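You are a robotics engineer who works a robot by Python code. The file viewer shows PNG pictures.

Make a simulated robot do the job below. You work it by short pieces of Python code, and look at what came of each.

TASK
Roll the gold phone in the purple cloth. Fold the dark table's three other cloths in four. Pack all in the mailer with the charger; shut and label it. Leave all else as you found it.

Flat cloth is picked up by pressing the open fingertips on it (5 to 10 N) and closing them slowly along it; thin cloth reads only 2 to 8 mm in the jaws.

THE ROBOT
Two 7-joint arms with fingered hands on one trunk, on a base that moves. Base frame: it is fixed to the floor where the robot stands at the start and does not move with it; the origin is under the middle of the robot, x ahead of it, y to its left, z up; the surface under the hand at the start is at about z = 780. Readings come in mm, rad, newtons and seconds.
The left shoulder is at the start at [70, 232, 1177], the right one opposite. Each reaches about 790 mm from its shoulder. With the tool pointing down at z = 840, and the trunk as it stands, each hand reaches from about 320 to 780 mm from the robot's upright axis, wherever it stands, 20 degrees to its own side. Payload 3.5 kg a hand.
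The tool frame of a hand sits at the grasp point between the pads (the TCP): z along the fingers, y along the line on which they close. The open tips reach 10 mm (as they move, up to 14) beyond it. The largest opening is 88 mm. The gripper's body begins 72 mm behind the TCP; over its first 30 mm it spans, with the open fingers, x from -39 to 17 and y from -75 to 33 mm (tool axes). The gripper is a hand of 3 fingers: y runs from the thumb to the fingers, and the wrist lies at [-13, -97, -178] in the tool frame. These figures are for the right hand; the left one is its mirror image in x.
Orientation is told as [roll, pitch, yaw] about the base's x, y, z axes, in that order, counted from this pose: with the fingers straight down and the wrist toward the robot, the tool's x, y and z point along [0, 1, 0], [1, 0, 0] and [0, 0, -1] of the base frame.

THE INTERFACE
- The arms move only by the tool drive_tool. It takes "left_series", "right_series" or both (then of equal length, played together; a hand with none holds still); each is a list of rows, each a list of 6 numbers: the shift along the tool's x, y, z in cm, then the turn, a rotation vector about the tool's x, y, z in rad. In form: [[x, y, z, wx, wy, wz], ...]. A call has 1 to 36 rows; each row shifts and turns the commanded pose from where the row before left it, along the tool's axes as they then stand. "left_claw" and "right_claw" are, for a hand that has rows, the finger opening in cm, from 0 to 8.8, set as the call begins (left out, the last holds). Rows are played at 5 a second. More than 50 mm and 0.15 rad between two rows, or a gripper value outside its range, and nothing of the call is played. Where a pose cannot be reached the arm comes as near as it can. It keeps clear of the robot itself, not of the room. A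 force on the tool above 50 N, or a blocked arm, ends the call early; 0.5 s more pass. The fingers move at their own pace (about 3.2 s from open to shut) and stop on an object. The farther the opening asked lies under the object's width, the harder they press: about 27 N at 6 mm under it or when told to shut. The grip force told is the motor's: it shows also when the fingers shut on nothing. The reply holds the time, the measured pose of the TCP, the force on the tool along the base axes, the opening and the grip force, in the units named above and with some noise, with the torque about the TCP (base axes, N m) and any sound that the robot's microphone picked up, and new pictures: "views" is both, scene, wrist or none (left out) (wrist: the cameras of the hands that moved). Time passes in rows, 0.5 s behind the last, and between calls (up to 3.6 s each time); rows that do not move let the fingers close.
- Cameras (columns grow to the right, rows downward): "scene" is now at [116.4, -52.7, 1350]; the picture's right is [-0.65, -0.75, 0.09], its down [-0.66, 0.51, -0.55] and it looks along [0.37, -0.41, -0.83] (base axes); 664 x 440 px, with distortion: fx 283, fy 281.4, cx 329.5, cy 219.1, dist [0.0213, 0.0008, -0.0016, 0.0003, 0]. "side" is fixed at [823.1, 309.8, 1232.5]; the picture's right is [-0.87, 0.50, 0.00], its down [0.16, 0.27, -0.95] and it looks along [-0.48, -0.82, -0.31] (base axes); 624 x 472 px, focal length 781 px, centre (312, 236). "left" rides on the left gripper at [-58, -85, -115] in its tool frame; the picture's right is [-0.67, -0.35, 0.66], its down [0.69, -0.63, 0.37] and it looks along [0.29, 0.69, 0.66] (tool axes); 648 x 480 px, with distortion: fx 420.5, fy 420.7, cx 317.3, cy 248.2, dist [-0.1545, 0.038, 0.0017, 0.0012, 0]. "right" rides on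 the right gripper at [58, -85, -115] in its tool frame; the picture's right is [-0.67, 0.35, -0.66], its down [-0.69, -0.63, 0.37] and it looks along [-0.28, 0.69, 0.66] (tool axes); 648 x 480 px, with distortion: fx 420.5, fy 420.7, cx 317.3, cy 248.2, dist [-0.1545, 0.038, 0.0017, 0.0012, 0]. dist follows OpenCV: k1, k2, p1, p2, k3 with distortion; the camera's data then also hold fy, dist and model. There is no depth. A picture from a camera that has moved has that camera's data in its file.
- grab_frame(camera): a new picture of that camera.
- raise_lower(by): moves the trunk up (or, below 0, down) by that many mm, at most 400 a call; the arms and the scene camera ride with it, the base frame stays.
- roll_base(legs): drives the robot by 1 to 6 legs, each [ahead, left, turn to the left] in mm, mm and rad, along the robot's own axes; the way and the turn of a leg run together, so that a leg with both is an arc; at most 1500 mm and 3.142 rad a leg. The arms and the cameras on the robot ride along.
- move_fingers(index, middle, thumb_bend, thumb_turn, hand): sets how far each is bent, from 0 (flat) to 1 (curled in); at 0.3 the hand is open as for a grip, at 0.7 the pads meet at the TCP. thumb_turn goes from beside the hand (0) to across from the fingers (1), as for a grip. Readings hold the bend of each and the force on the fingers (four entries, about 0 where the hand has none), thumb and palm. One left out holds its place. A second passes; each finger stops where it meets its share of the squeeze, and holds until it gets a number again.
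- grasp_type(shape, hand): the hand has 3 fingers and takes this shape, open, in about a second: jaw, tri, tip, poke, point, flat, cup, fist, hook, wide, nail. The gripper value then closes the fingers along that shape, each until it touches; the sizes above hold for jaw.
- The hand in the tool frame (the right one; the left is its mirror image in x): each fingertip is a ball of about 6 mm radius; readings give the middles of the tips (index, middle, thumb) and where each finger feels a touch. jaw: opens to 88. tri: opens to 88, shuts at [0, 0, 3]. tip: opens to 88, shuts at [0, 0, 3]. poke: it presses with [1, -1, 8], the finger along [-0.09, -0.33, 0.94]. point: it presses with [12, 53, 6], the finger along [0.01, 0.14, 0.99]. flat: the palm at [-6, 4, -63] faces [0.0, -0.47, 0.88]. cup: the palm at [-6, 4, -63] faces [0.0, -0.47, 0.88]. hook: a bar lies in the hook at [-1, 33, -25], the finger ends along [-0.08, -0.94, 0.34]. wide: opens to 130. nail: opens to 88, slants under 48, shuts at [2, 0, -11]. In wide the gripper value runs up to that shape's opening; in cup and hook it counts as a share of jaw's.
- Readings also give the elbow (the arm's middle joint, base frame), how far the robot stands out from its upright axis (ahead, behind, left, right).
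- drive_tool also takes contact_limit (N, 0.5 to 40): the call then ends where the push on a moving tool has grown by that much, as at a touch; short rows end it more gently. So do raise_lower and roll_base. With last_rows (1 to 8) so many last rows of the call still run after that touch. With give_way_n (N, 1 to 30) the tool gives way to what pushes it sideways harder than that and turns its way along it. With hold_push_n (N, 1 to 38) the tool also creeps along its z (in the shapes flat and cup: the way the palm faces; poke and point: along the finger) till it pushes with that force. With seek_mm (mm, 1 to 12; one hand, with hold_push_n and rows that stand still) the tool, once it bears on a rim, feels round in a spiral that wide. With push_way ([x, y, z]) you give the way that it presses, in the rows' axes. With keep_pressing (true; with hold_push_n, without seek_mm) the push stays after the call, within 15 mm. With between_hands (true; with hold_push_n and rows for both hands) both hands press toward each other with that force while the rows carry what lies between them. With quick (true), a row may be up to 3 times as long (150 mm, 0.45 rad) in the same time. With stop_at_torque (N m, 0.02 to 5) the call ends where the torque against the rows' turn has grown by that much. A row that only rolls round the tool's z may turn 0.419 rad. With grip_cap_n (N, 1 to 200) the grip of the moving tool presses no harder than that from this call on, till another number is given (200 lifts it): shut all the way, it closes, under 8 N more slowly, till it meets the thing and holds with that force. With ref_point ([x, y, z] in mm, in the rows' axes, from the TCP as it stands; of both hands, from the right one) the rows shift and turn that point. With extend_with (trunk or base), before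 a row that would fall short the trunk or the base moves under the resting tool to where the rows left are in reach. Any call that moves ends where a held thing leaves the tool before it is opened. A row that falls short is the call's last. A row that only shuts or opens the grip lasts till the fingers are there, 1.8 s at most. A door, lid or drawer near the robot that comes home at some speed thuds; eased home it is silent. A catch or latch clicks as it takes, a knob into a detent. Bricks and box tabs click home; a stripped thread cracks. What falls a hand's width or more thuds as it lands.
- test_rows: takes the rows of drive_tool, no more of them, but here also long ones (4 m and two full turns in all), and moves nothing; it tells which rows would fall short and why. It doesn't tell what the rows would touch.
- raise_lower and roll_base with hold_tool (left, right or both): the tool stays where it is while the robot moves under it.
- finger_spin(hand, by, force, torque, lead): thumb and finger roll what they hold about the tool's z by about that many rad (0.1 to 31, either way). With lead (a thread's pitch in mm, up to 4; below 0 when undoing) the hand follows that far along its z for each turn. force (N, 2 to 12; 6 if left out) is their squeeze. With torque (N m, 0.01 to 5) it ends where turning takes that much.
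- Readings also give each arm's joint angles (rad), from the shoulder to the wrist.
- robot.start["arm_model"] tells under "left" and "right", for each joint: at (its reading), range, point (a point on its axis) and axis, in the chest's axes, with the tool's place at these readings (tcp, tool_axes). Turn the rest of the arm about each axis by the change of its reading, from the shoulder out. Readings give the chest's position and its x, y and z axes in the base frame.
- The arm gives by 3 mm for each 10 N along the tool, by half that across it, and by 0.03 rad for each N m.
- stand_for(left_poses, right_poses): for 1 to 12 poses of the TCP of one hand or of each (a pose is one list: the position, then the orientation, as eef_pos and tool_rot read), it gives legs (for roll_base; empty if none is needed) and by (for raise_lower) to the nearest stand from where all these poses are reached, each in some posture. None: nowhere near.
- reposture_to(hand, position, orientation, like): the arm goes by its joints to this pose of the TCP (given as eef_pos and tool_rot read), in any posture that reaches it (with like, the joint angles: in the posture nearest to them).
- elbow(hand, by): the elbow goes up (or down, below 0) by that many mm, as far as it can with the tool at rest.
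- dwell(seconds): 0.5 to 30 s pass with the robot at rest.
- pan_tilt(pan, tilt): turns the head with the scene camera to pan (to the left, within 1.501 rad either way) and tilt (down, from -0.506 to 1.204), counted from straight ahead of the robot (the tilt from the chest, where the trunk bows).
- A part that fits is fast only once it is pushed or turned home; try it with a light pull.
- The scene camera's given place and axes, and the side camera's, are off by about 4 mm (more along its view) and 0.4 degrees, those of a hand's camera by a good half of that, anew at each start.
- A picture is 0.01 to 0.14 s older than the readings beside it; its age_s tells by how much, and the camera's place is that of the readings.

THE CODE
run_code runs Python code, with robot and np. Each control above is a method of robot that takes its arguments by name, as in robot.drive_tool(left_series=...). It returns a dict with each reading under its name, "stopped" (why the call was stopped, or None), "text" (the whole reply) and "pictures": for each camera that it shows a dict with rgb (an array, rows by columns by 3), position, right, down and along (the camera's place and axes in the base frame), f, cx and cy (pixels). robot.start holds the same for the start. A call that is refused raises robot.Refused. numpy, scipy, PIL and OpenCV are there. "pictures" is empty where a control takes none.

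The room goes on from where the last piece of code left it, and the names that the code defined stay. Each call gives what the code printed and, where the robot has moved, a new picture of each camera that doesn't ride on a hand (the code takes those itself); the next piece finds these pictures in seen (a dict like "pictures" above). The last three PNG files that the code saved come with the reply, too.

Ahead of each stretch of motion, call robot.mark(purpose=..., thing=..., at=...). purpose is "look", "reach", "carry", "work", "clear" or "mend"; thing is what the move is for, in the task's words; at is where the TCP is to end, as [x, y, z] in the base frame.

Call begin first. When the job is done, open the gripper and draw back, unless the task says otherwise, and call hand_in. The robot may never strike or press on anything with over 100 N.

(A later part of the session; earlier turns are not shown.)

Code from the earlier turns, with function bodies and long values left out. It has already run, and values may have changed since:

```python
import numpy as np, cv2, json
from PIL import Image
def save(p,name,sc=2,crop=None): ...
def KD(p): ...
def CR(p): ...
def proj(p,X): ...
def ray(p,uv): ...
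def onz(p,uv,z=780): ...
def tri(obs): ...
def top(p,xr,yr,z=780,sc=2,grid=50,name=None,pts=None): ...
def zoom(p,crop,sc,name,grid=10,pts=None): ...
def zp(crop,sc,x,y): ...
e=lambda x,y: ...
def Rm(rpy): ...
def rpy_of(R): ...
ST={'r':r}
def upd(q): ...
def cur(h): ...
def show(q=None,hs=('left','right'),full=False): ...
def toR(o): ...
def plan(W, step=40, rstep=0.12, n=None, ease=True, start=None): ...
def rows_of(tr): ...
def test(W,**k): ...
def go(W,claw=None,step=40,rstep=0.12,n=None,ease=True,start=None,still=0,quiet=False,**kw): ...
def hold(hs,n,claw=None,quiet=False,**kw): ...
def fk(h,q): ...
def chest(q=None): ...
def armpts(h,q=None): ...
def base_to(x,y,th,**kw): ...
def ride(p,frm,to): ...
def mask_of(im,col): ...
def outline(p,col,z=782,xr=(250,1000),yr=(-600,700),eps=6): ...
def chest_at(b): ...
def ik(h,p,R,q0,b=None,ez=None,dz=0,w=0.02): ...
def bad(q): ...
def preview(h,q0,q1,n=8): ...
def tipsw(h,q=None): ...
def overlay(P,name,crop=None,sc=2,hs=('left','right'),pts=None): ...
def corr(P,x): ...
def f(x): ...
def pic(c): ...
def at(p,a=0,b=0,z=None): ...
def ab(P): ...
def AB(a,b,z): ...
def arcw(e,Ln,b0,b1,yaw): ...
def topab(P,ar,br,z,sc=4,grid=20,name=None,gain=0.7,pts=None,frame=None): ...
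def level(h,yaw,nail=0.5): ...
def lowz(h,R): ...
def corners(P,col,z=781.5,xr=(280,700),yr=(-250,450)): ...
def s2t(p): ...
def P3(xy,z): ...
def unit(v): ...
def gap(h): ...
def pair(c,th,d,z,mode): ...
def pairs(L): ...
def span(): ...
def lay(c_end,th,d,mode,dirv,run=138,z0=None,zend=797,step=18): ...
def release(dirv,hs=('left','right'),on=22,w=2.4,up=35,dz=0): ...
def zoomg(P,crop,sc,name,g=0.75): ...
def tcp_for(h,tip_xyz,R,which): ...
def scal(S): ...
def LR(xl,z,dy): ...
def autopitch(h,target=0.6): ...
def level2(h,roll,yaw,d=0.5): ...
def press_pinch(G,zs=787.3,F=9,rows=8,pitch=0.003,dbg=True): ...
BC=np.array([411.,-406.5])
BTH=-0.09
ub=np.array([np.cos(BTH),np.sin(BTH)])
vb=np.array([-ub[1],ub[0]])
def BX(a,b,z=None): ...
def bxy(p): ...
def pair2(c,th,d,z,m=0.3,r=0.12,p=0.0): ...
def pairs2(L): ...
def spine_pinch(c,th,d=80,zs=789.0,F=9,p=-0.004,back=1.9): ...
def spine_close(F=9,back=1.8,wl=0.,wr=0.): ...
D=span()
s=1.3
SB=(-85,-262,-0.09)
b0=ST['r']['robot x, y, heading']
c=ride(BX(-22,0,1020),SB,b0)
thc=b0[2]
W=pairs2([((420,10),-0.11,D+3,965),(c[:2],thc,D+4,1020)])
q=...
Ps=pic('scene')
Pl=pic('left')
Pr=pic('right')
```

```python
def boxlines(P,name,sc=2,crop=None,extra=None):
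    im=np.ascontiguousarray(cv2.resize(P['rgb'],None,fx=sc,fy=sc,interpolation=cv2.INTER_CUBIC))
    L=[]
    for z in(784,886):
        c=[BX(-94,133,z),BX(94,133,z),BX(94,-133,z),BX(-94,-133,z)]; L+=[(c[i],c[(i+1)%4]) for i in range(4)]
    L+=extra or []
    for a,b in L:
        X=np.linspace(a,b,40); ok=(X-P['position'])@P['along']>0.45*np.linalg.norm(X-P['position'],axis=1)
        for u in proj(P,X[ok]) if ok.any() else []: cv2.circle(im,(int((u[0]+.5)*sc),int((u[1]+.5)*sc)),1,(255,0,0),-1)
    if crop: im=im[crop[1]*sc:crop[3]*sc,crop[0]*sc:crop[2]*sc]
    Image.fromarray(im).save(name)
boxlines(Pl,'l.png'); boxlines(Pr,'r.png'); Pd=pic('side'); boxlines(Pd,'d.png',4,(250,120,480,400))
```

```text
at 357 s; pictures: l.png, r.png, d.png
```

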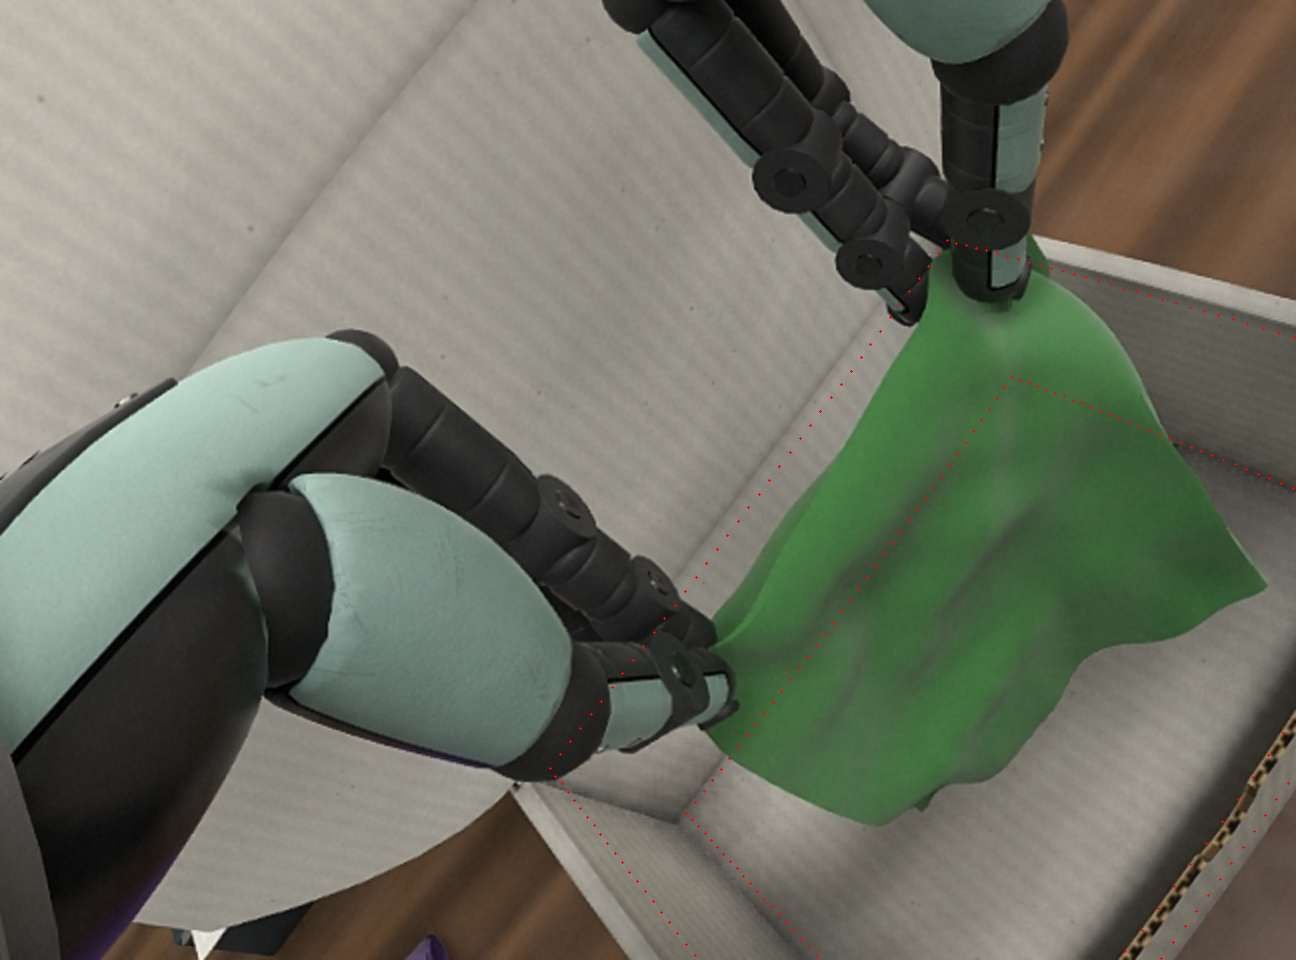

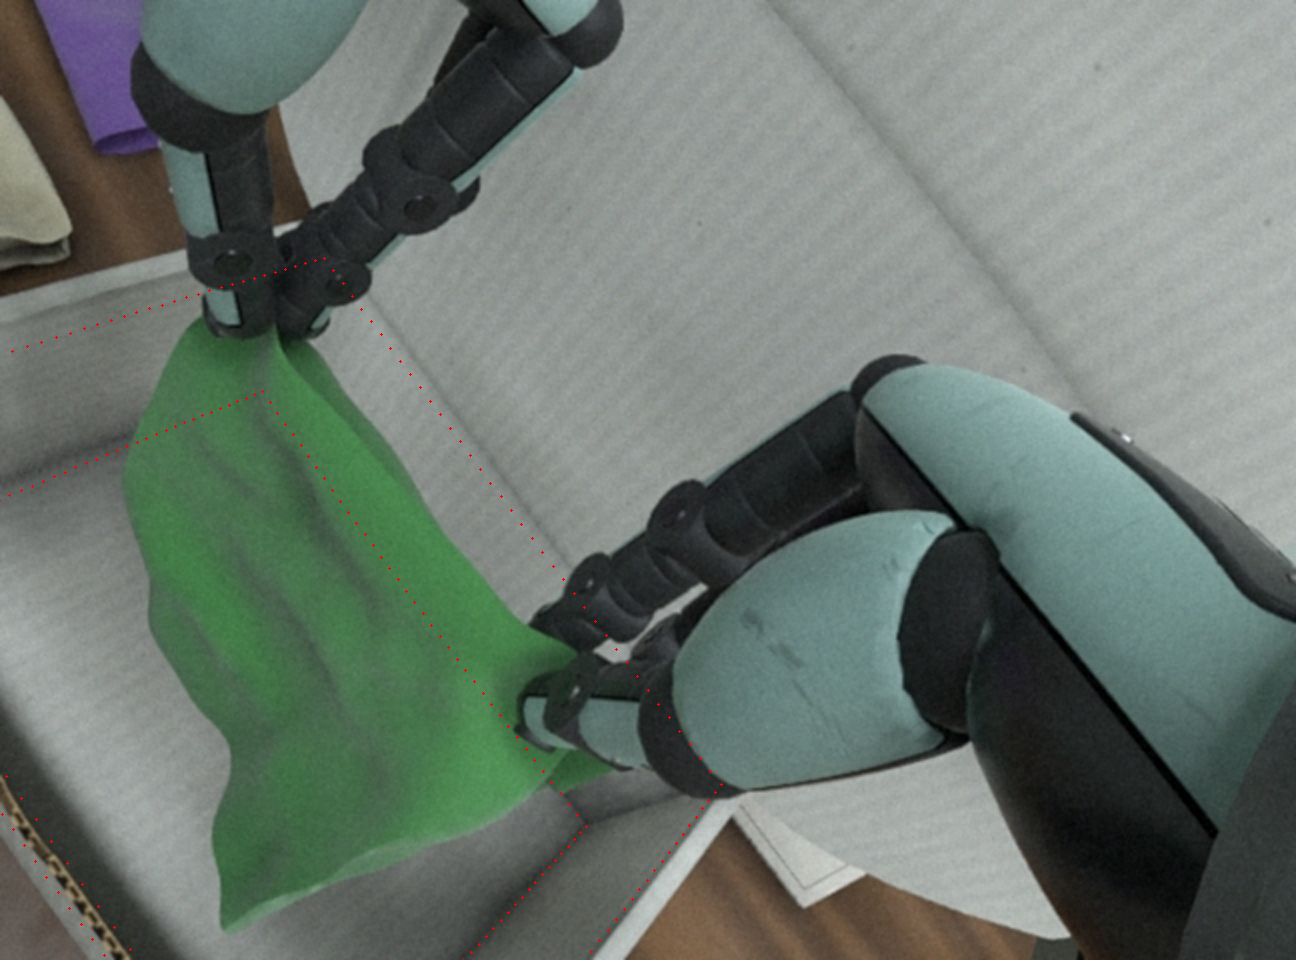

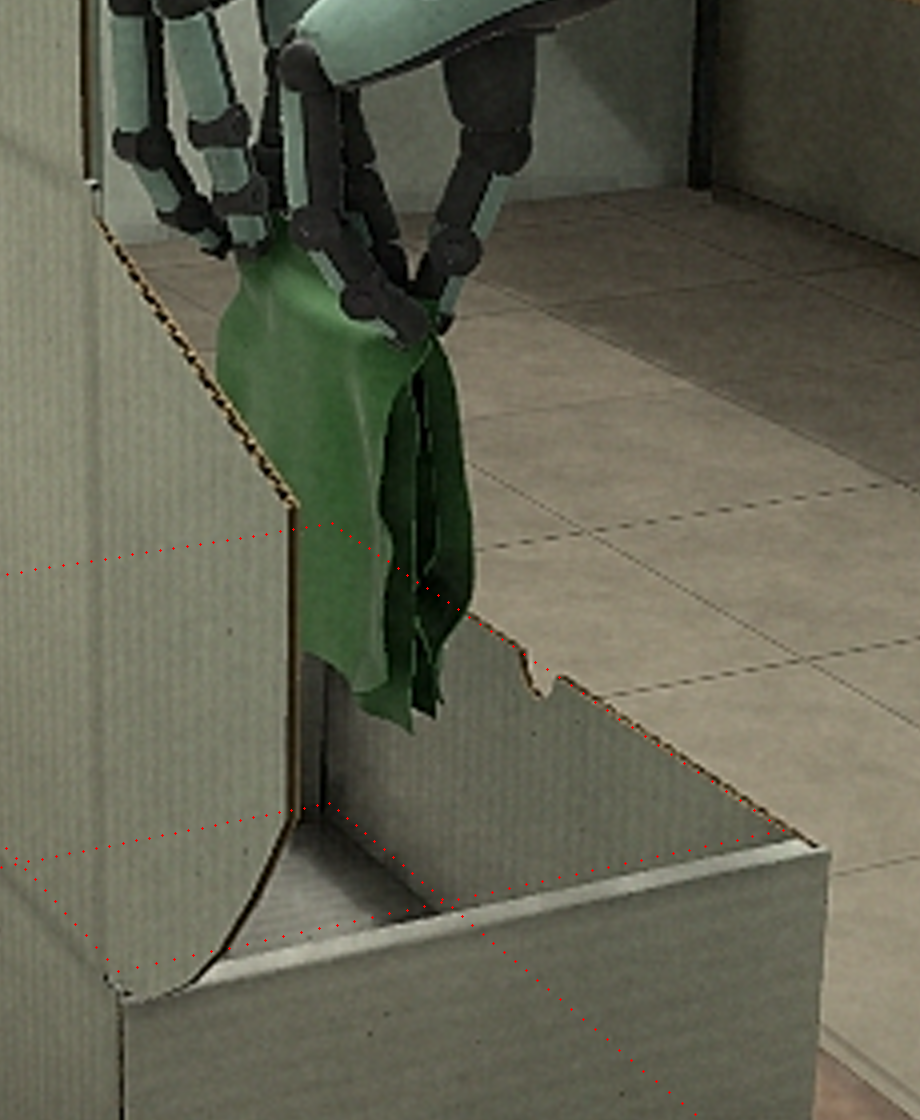

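```python
def boxlay(D,b=0,zf=0,a_in=-24,a_end=40):
    L=[(BX(a_in-2,b),BTH,D,955+zf),(BX(-52,b),BTH,D,908+zf),(BX(-50,b),BTH,D,890+zf),(BX(-10,b),BTH,D,846+zf),(BX(a_end-8,b),BTH,D,807+zf),(BX(a_end,b),BTH,D,801+zf)]
    return pairs2(L)
robot.mark(purpose='carry',thing='green cloth',at=list(BX(40,0,801)))
W=boxlay(span()); q=test(W,step=16)
if 'every row' in q['text']:
    q=go(W,step=16); print(gap('left'),gap('right'),span(),bxy(cur('left')[0]),bxy(cur('right')[0]))
Ps=pic('scene');Pl=pic('left');Pr=pic('right'); save(Pl,'l.png',1.3); save(Pr,'r.png',1.3); save(Ps,'s.png',5,(310,80,510,250))
```

```text
20 rows: every row is in reach
left fingertips at the last pose, as now bent (base frame): [[455.0, -368.0, 799.0], [456.0, -358.0, 797.0], [447.0, -363.0, 799.0]]
right fingertips at the last pose, as now bent (base frame): [[449.0, -447.0, 798.0], [451.0, -465.0, 795.0], [439.0, -455.0, 797.0]]
t 361.1 stopped: None base [-87.9, -260.8, -0.09] out [590.0, 260.0, 320.0, 490.0]
  left [455.2, -363.5, 801.0] [-0.12, -0.002, -0.391] F [-1.0, 1.2, 1.8] w 0.0 gf 11.7 ff [0.0, 0.0, 0.0, 0.0, 0.0, 0.0] elb [244.0, -38.0, 982.0]
  right [447.2, -455.2, 801.5] [0.122, 0.0, 0.209] F [-0.1, 1.4, 0.0] w 0.0 gf 12.3 ff [0.0, 0.1, 0.1, 0.0, 0.1, 0.1] elb [176.0, -700.0, 1094.0]
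  >> left joints allow a turn about the tool's z of: [1.396, -1.396]
  >> right joints allow a turn about the tool's z of: [1.396, -0.175]
  >> stops so far: 1
8.3 10.9 92.04830253730917 [40.2 46.8] [ 40.4 -45.2]
at 361 s; pictures: scene, side, l.png, r.png, s.png
```

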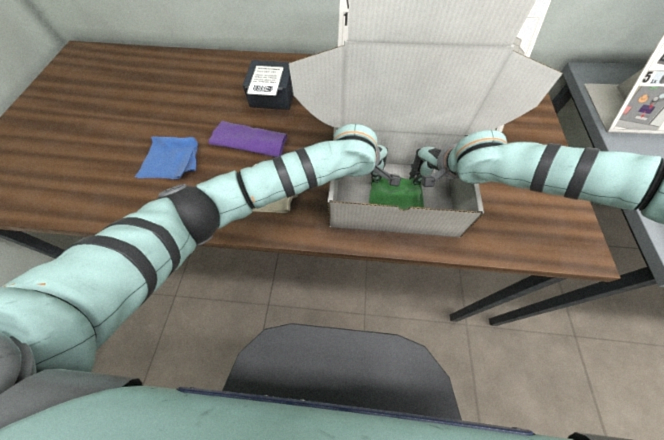

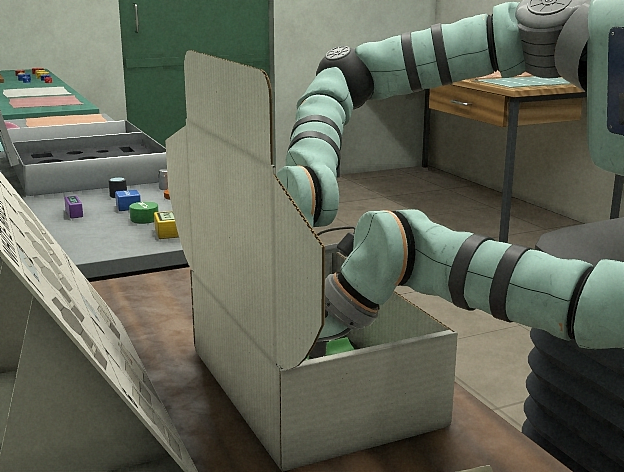

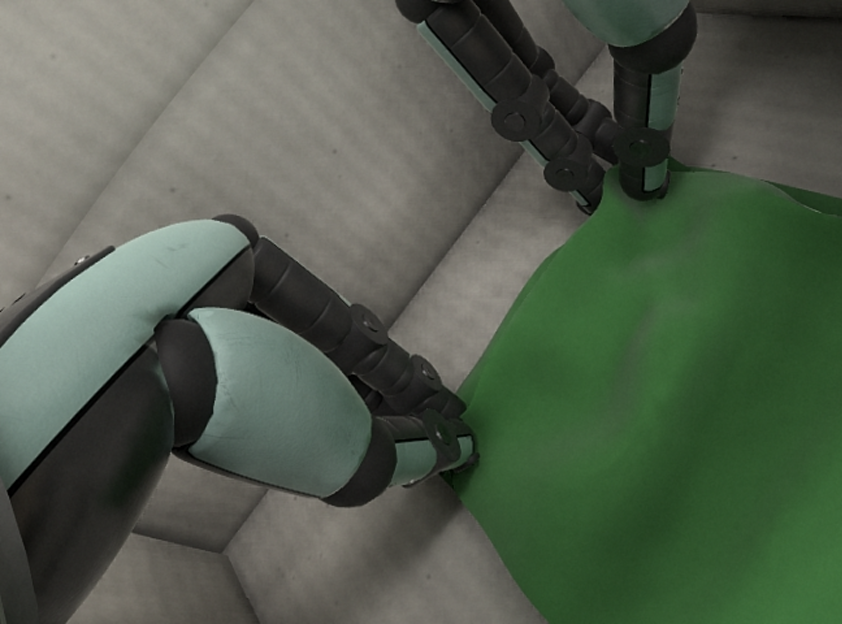

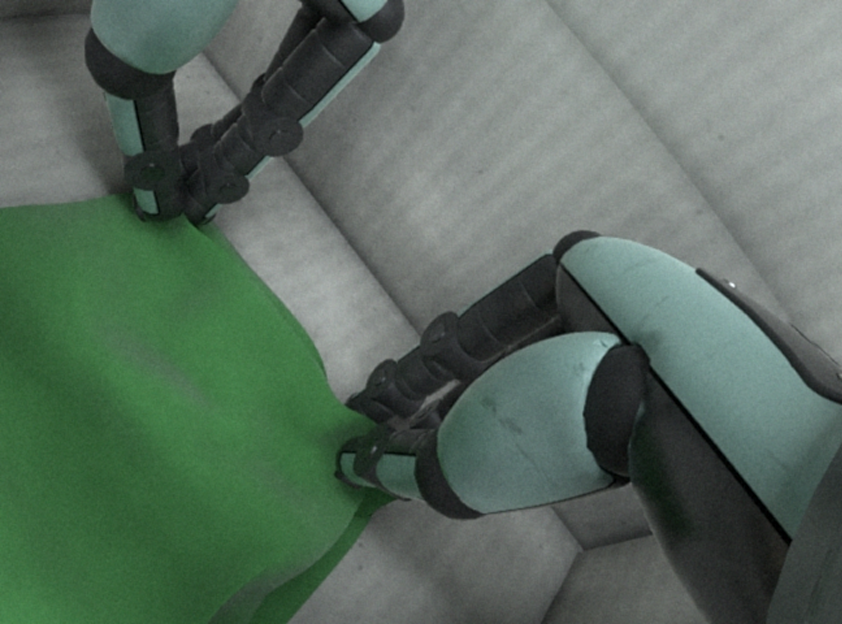

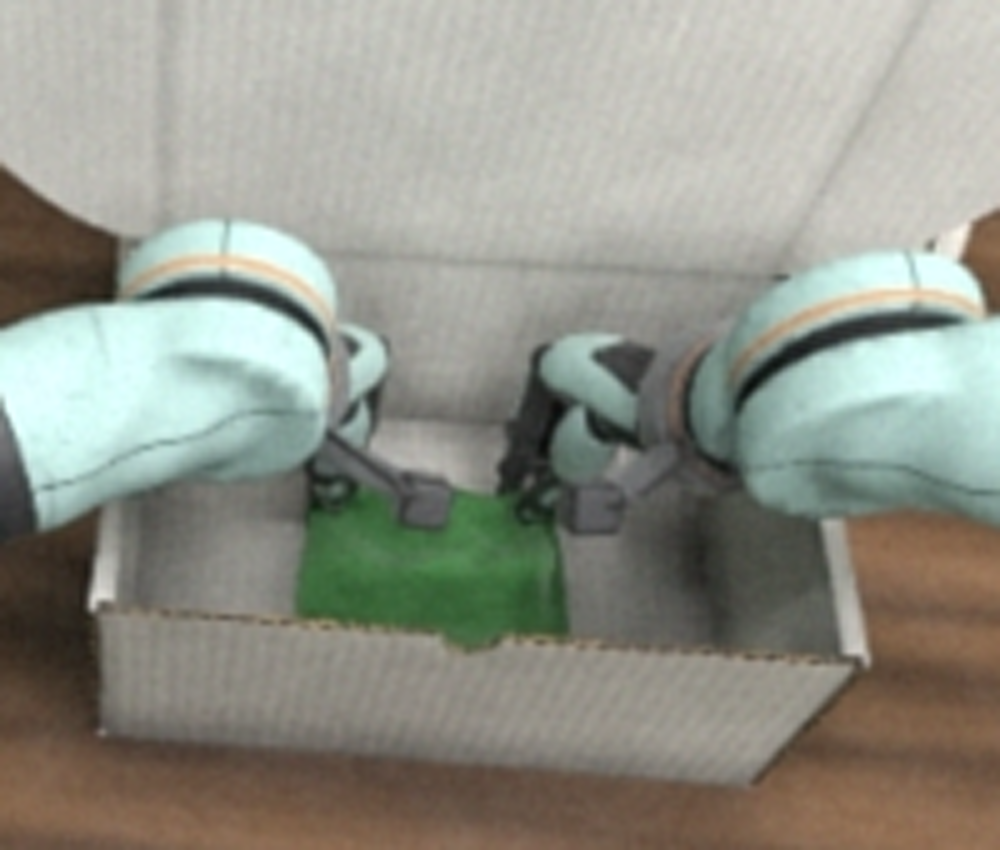

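```python
s=1.3
for nm,o in [('L PIP',[(Pl,(368/s,325/s)),(Pr,(283/s,133/s))]),('L DIP',[(Pl,(427/s,377/s)),(Pr,(232/s,186/s))]),('R PIP',[(Pl,(515/s,120/s)),(Pr,(442/s,333/s))]),('L MCP',[(Pl,(232/s,235/s)),(Pr,(383/s,18/s))])]:
    X,e=tri(o); print(nm,bxy(X),X[2],e)
Pd=pic('side'); zoom(Pd,(290,280,420,400),8,'d.png')
for uv in [(350,349),(348,338)]: print(bxy(onz(Pd,[uv],786)[0]))
```

```text
L PIP [50.9 34.6] 832.9 [0.3, 0.3]
L DIP [45.  36.6] 810.2 [0.5, 0.5]
R PIP [ 53.6 -32.1] 832.7 [0.6, 0.6]
L MCP [65.2 36.7] 869.3 [0.4, 0.4]
[-74.1 -41. ]
[-86.5 -70.4]
at 361 s; pictures: d.png
```

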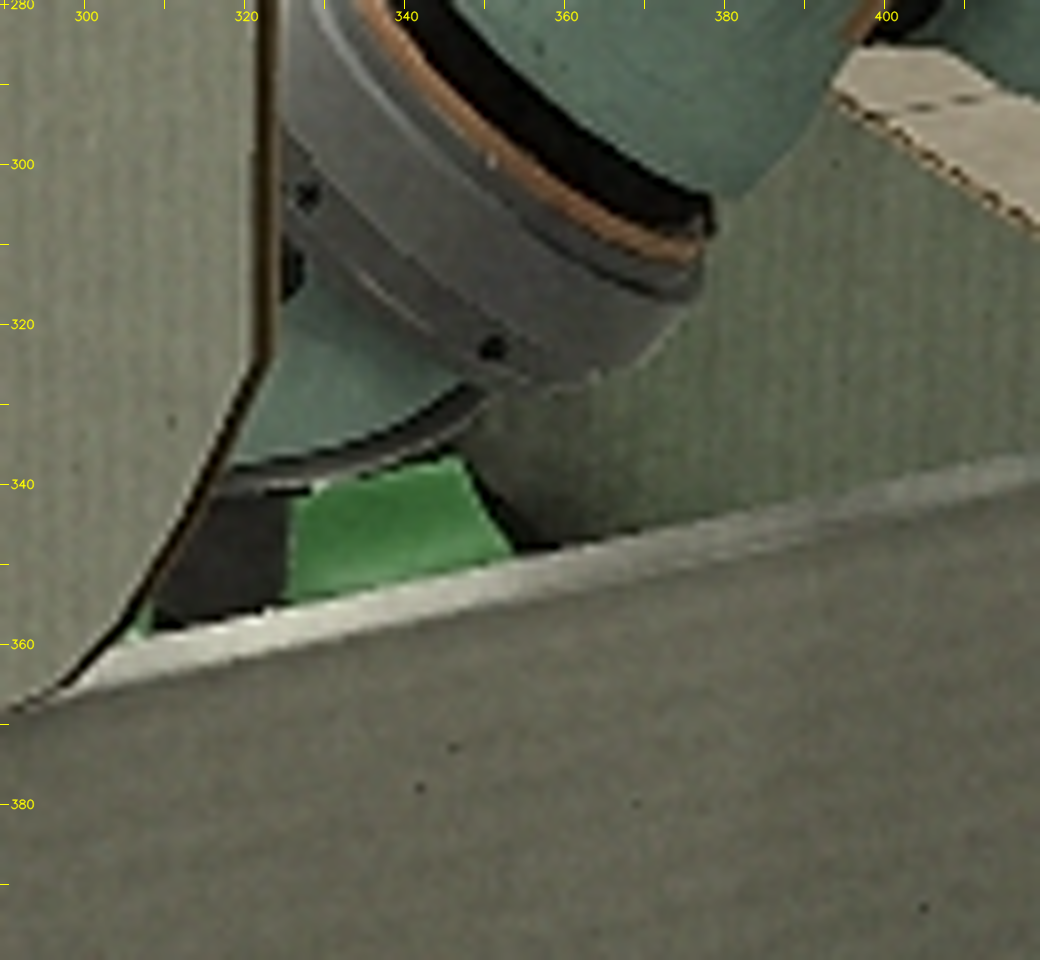

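```python
robot.mark(purpose='clear',thing='green cloth',at=list(BX(10,0,935)))
q=go(pairs2([(BX(51,0),BTH,92,803)]),n=5,ease=False,claw={'left':2.4,'right':2.4},quiet=True)
W=pairs2([(BX(50,0),BTH,91,835),(BX(20,5),BTH,88,925)]); q=test(W)
if 'every row' in q['text']:
    q=go(W,step=30)
Ps=pic('scene');Pl=pic('left');Pr=pic('right'); save(Pl,'l.png',1.3); save(Pr,'r.png',1.3); save(Ps,'s.png',5,(310,80,510,250))
```

```text
4 rows: every row is in reach
left fingertips at the last pose, as now bent (base frame): [[450.0, -372.0, 923.0], [454.0, -359.0, 920.0], [418.0, -353.0, 923.0]]
right fingertips at the last pose, as now bent (base frame): [[444.0, -438.0, 922.0], [446.0, -451.0, 921.0], [408.0, -450.0, 923.0]]
t 364.2 stopped: None base [-87.9, -260.8, -0.09] out [580.0, 260.0, 330.0, 510.0]
  left [435.8, -359.5, 925.2] [-0.124, 0.005, -0.389] F [-0.5, -1.0, 2.5] w 22.8 gf 0.1 ff [0.0, 0.1, 0.0, 0.0, 0.1, 0.0] elb [271.0, -27.0, 1025.0]
  right [427.4, -447.5, 924.2] [0.115, 0.002, 0.209] F [0.4, -0.6, -0.1] w 24.0 gf 0.1 ff [0.0, 0.0, 0.1, 0.0, 0.0, 0.0] elb [168.0, -721.0, 1173.0]
  >> left joints allow a turn about the tool's z of: [2.094, -1.047]
  >> right joints allow a turn about the tool's z of: [1.396, -2.269]
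  >> stops so far: 1
at 364 s; pictures: scene, side, l.png, r.png, s.png
```

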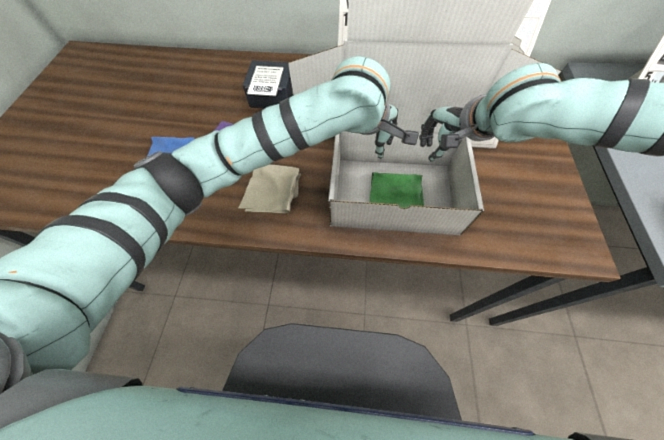

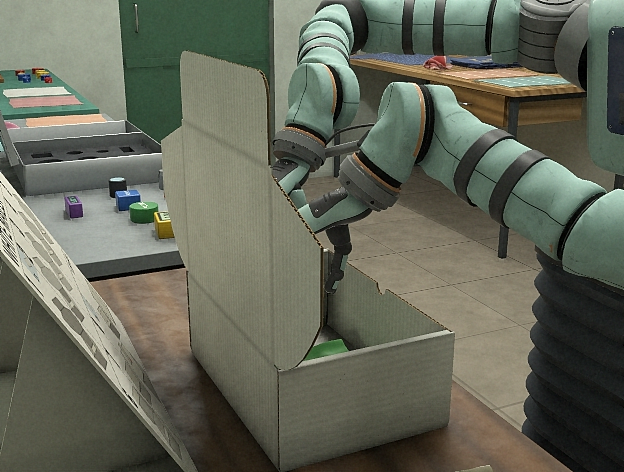

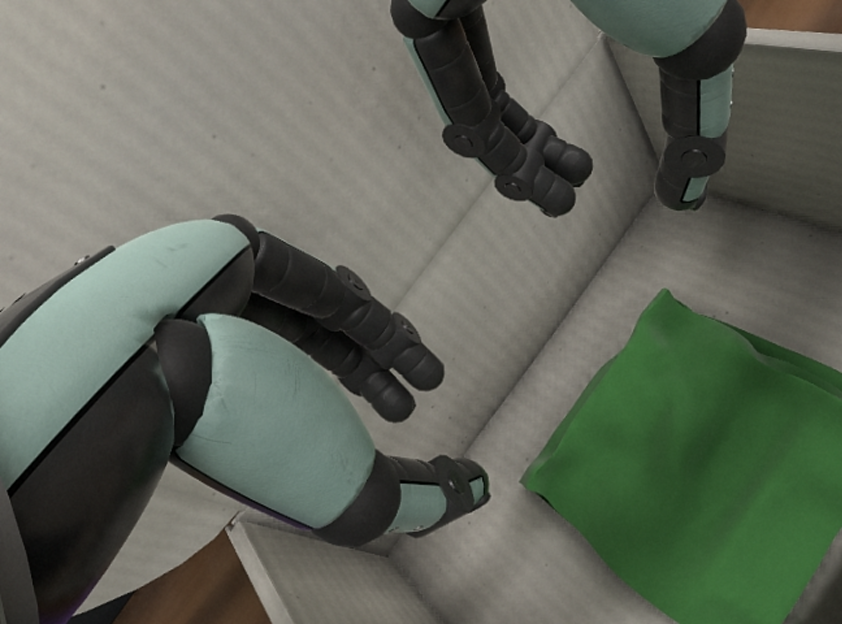

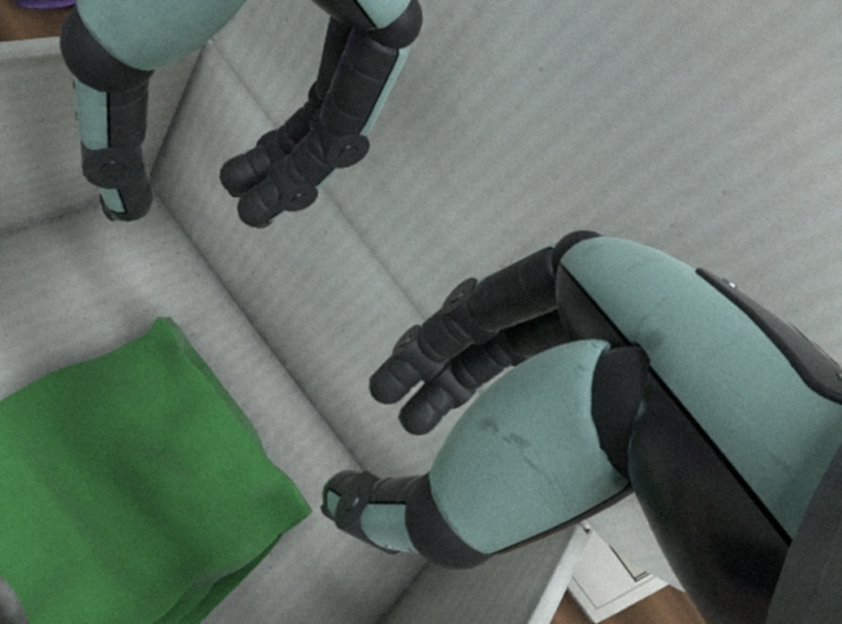

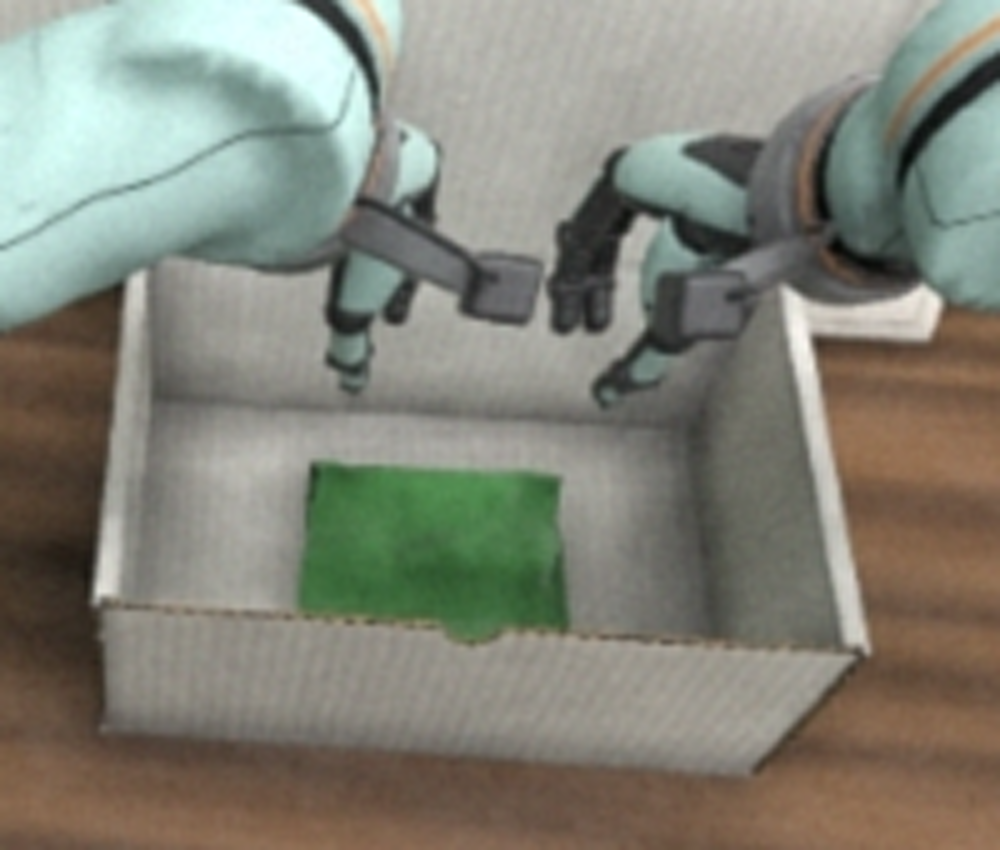

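```python
def topb(P,ar,br,z,sc=3,name=None,grid=20):
    A=np.arange(ar[1],ar[0],-1/sc); B=np.arange(br[1],br[0],-1/sc); Bm,Am=np.meshgrid(B,A)
    XY=BC+Am.ravel()[:,None]*ub+Bm.ravel()[:,None]*vb
    X=np.c_[XY,np.full(len(XY),z)]; uv=proj(P,X).astype(np.float32)
    d=X-P['position']; uv[(d@P['along'])<0.45*np.linalg.norm(d,axis=1)]=-9
    im=np.ascontiguousarray(cv2.remap(P['rgb'],uv[:,0].reshape(Am.shape),uv[:,1].reshape(Am.shape),cv2.INTER_CUBIC))
    ov=im.copy()
    for a in range(int(np.ceil(ar[0]/grid))*grid,int(ar[1])+1,grid):
        v=int(round((ar[1]-a)*sc)); cv2.line(ov,(0,v),(im.shape[1],v),(255,255,0),1)
    for b in range(int(np.ceil(br[0]/grid))*grid,int(br[1])+1,grid):
        u=int(round((br[1]-b)*sc)); cv2.line(ov,(u,0),(u,im.shape[0]),(255,255,0),1)
    im=cv2.addWeighted(ov,0.3,im,0.7,0)
    for a in range(int(np.ceil(ar[0]/grid))*grid,int(ar[1])+1,grid): cv2.putText(im,str(a),(2,int(round((ar[1]-a)*sc))-2),0,0.4,(255,0,0),1,cv2.LINE_AA)
    for b in range(int(np.ceil(br[0]/grid))*grid,int(br[1])+1,grid): cv2.putText(im,str(b),(int(round((br[1]-b)*sc))+2,12),0,0.4,(255,0,0),1,cv2.LINE_AA)
    if name: Image.fromarray(im).save(name)
    return im
Image.fromarray(np.vstack([topb(Pl,(-60,120),(-170,170),784),topb(Pr,(-60,120),(-170,170),784)])).save('t.png')
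s=1.3
print('floor FR',[ (bxy(X),X[2],e) for X,e in [tri([(Pl,(655/s,190/s)),(scal(Ps),(310+697/5,80+428/5))])]])
print('floor FL',[ (bxy(X),X[2],e) for X,e in [tri([(Pl,(388/s,552/s)),(Pr,(152/s,188/s))])]])
print('rim FL',[ (bxy(X),X[2],e) for X,e in [tri([(Pl,(243/s,513/s)),(Pr,(207/s,40/s))])]])
print('rim FR',[ (bxy(X),X[2],e) for X,e in [tri([(Pl,(603/s,38/s)),(Pr,(578/s,527/s))])]])
```

```text
floor FR [(array([ 133.3, -149.1]), np.float64(741.6), [1.2, 1.2])]
floor FL [(array([105.9, 144.7]), np.float64(773.4), [0.3, 0.3])]
rim FL [(array([ 93.3, 135.9]), np.float64(896.3), [0.2, 0.2])]
rim FR [(array([ 119. , -146.3]), np.float64(874.3), [1.9, 1.9])]
at 364 s; pictures: t.png
```

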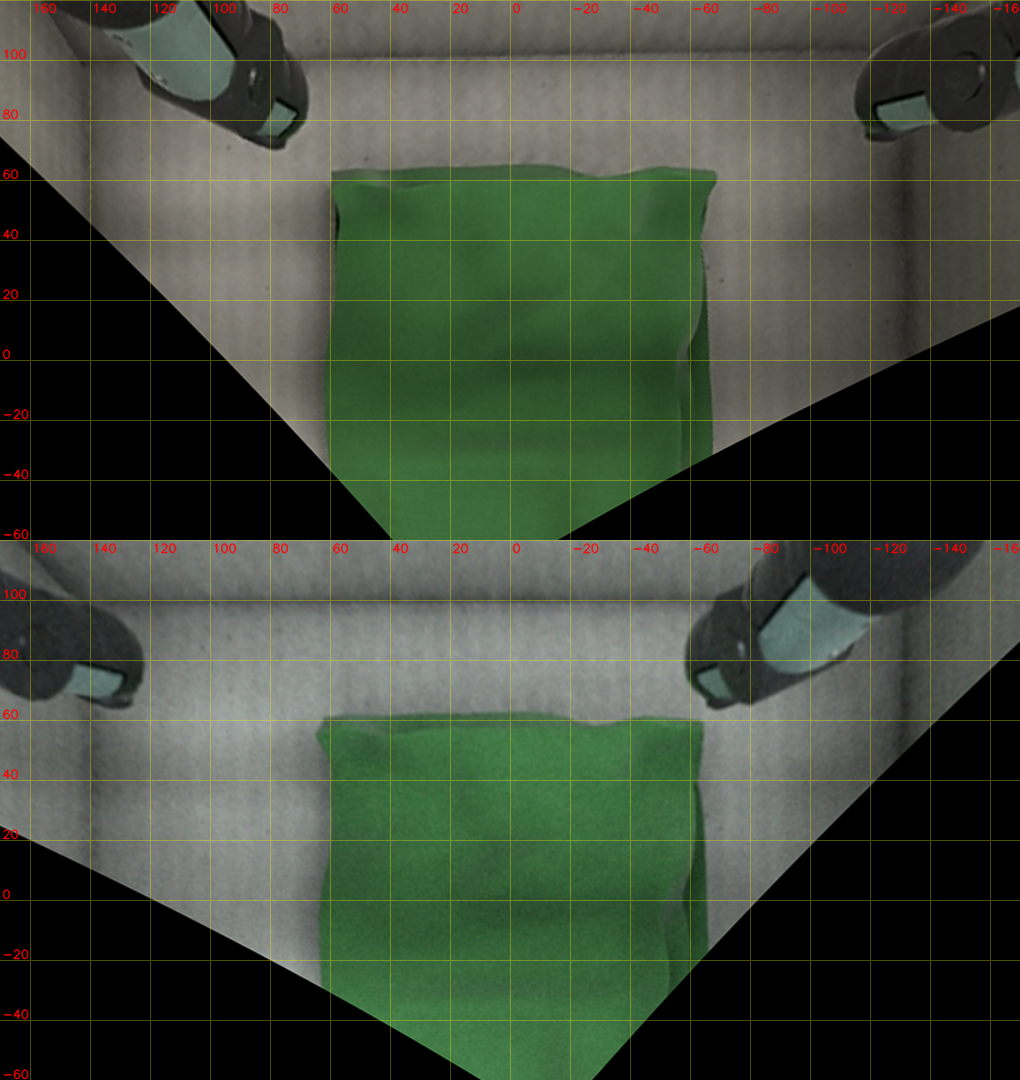

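```python
BC=BC+5*ub+3*vb; print(BC)
robot.mark(purpose='reach',thing='beige cloth',at=[499,-115,792])
W=pairs2([((425,-330),BTH,86,935),((430,-150),-0.1,82,925),((452,-116),-0.1,80,860),((497,-114),-0.11,80,822)]); q=test(W)
if 'every row' in q['text']:
    q=go(W,claw={'left':4.0,'right':4.0},step=36)
Ps=pic('scene');Pl=pic('left');Pr=pic('right')
a=top(Pl,(400,580),(-220,-20),790,3); b=top(Pr,(400,580),(-220,-20),790,3); Image.fromarray(np.hstack([a,b])).save('t.png'); save(Pl,'l.png',1.3); save(Pr,'r.png',1.3)
print(tipsw('left').round(),tipsw('right').round())
```

```text
[ 416.24939931 -403.96153455]
12 rows: every row is in reach
left fingertips at the last pose, as now bent (base frame): [[516.0, -87.0, 821.0], [521.0, -74.0, 818.0], [484.0, -67.0, 820.0]]
right fingertips at the last pose, as now bent (base frame): [[509.0, -144.0, 820.0], [511.0, -158.0, 817.0], [474.0, -156.0, 820.0]]
t 368.1 stopped: None base [-87.9, -260.8, -0.09] out [630.0, 260.0, 510.0, 310.0]
  left [501.9, -74.9, 823.4] [-0.12, 0.0, -0.412] F [-0.6, 0.3, 0.9] w 38.2 gf 0.1 ff [0.0, 0.1, 0.1, 0.1, 0.0, 0.1] elb [181.0, 148.0, 995.0]
  right [492.0, -152.5, 821.8] [0.12, -0.005, 0.19] F [-0.8, -0.3, -0.5] w 38.0 gf 0.1 ff [0.0, 0.0, 0.0, 0.0, 0.0, 0.0] elb [243.0, -432.0, 1082.0]
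  >> left joints allow a turn about the tool's z of: [1.571, -0.698]
  >> right joints allow a turn about the tool's z of: [0.524, -0.524]
  >> stops so far: 1
[[524. -90. 821.]
 [529. -77. 818.]
 [478. -64. 820.]] [[ 517. -142.  819.]
 [ 519. -156.  817.]
 [ 466. -157.  819.]]
at 368 s; pictures: scene, side, t.png, l.png, r.png
```

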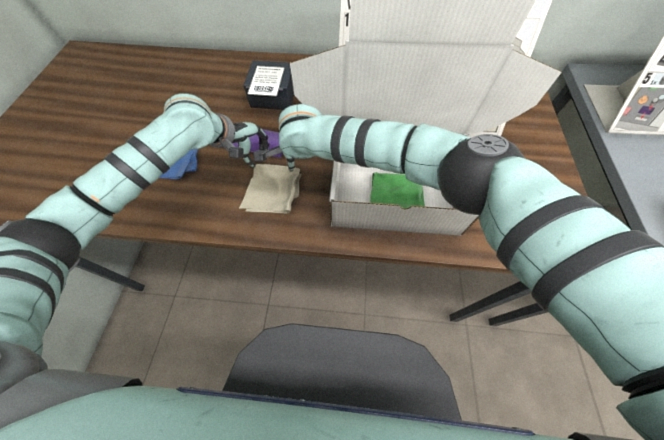

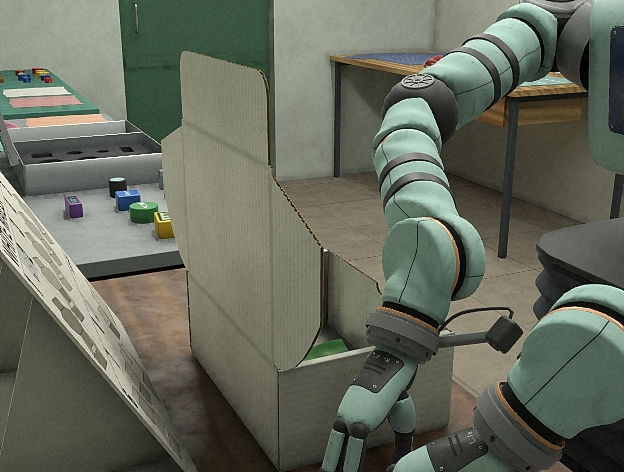

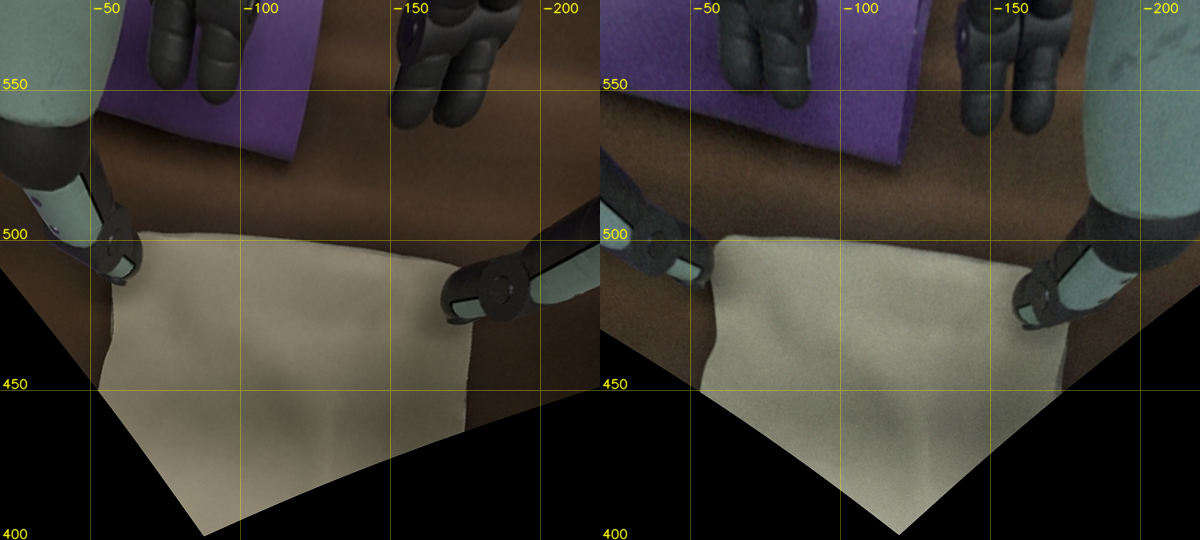

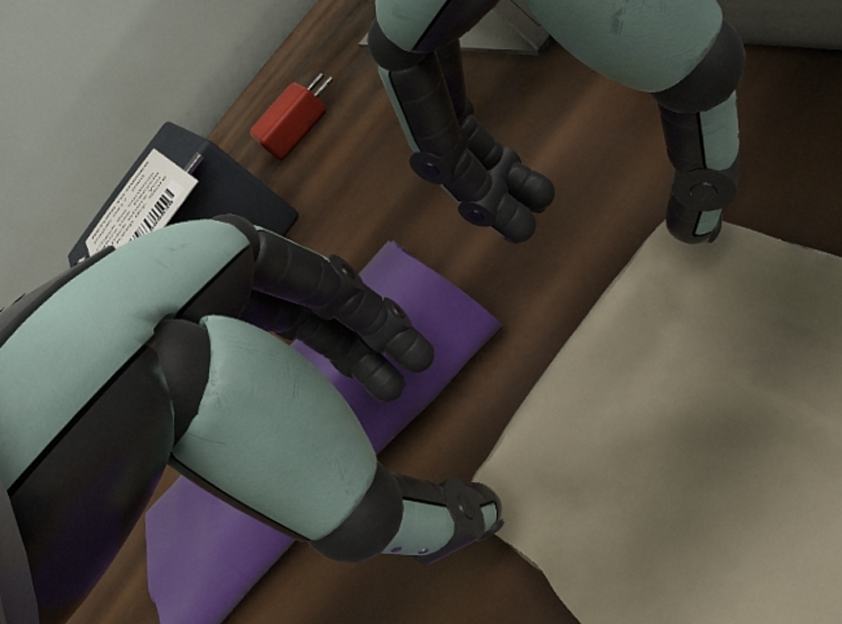

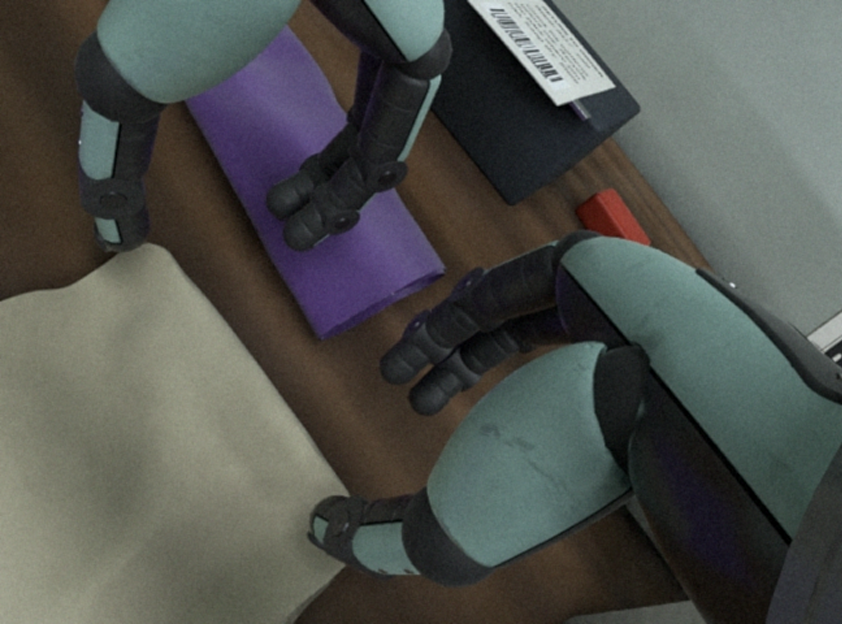

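```python
def spine_pinch(c,th,d=80,zs=789.0,F=9,p=-0.025,w=None):
    P=pair2(c,th,d,0,p=p); W={}
    for h in P:
        R=Rm(P[h][1]); t=np.array(ST['r'][h+'_fingertips'])[2]; z=zs-(R@t)[2]
        W[h]=[(P3(P[h][0][:2],z+16),R),(P3(P[h][0][:2],z),R)]
    q=test(W)
    if 'every row' not in q['text']: return False
    q=go(W,step=7,ease=False,still=5,hold_push_n=F,keep_pressing=True,quiet=True,claw={h:w for h in P} if w else None)
    if bad(q): show(q); return False
    if min(q[h+'_wrist_force'][2] for h in P)<F*0.55: q=hold(tuple(P),3,hold_push_n=F,keep_pressing=True,quiet=True)
    show(q,full=True); print(tipsw('left').round(1),tipsw('right').round(1))
    return True
robot.mark(purpose='reach',thing='beige cloth',at=[491,-119,792])
q=go(pairs2([((491.5,-119),-0.115,80,810,0.3,0.12,-0.025)]),claw={'left':3.4,'right':3.4},quiet=True)
ok=spine_pinch((491.5,-119),-0.115)
Pl=pic('left');Pr=pic('right'); save(Pl,'l.png',1.3); save(Pr,'r.png',1.3)
```

```text
2 rows: every row is in reach
left fingertips at the last pose, as now bent (base frame): [[514.0, -93.0, 791.0], [520.0, -80.0, 789.0], [476.0, -71.0, 789.0]]
right fingertips at the last pose, as now bent (base frame): [[508.0, -150.0, 789.0], [511.0, -164.0, 788.0], [465.0, -163.0, 789.0]]
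t 370.7 stopped: None base [-87.9, -260.8, -0.09] out [620.0, 260.0, 500.0, 310.0]
  left [495.9, -79.5, 792.8] [-0.119, -0.028, -0.41] F [-0.6, 2.8, 8.8] w 33.6 gf 0.0 ff [0.0, 0.0, 0.0, 0.1, 0.1, 0.0] elb [171.0, 143.0, 977.0]
     tips [[-4.9, 21.8, 3.6], [9.4, 22.5, 3.0], [-0.1, -24.5, 1.3]] q [0.635, 0.796, -0.56, 1.548, 1.154, -1.072, 0.574]
  right [486.4, -158.7, 791.3] [0.113, -0.023, 0.182] F [0.1, -0.2, 10.4] w 34.0 gf 0.0 ff [0.0, 0.1, 0.0, 0.0, 0.0, 0.1] elb [238.0, -431.0, 1067.0]
     tips [[5.0, 22.6, 3.2], [-8.7, 22.5, 3.3], [-0.4, -21.6, 2.2]] q [1.442, 0.03, -1.529, 0.874, 1.04, -0.93, 1.527]
  >> left joints allow a turn about the tool's z of: [1.571, -1.047]
  >> right joints allow a turn about the tool's z of: [0.524, -0.349]
  >> stops so far: 1
[[513.9 -93.1 790.4]
 [520.2 -80.3 789.3]
 [473.4 -70.  790.8]] [[ 507.7 -149.4  789.2]
 [ 510.1 -162.7  787.6]
 [ 465.2 -162.7  788.6]]
at 371 s; pictures: scene, side, l.png, r.png
```

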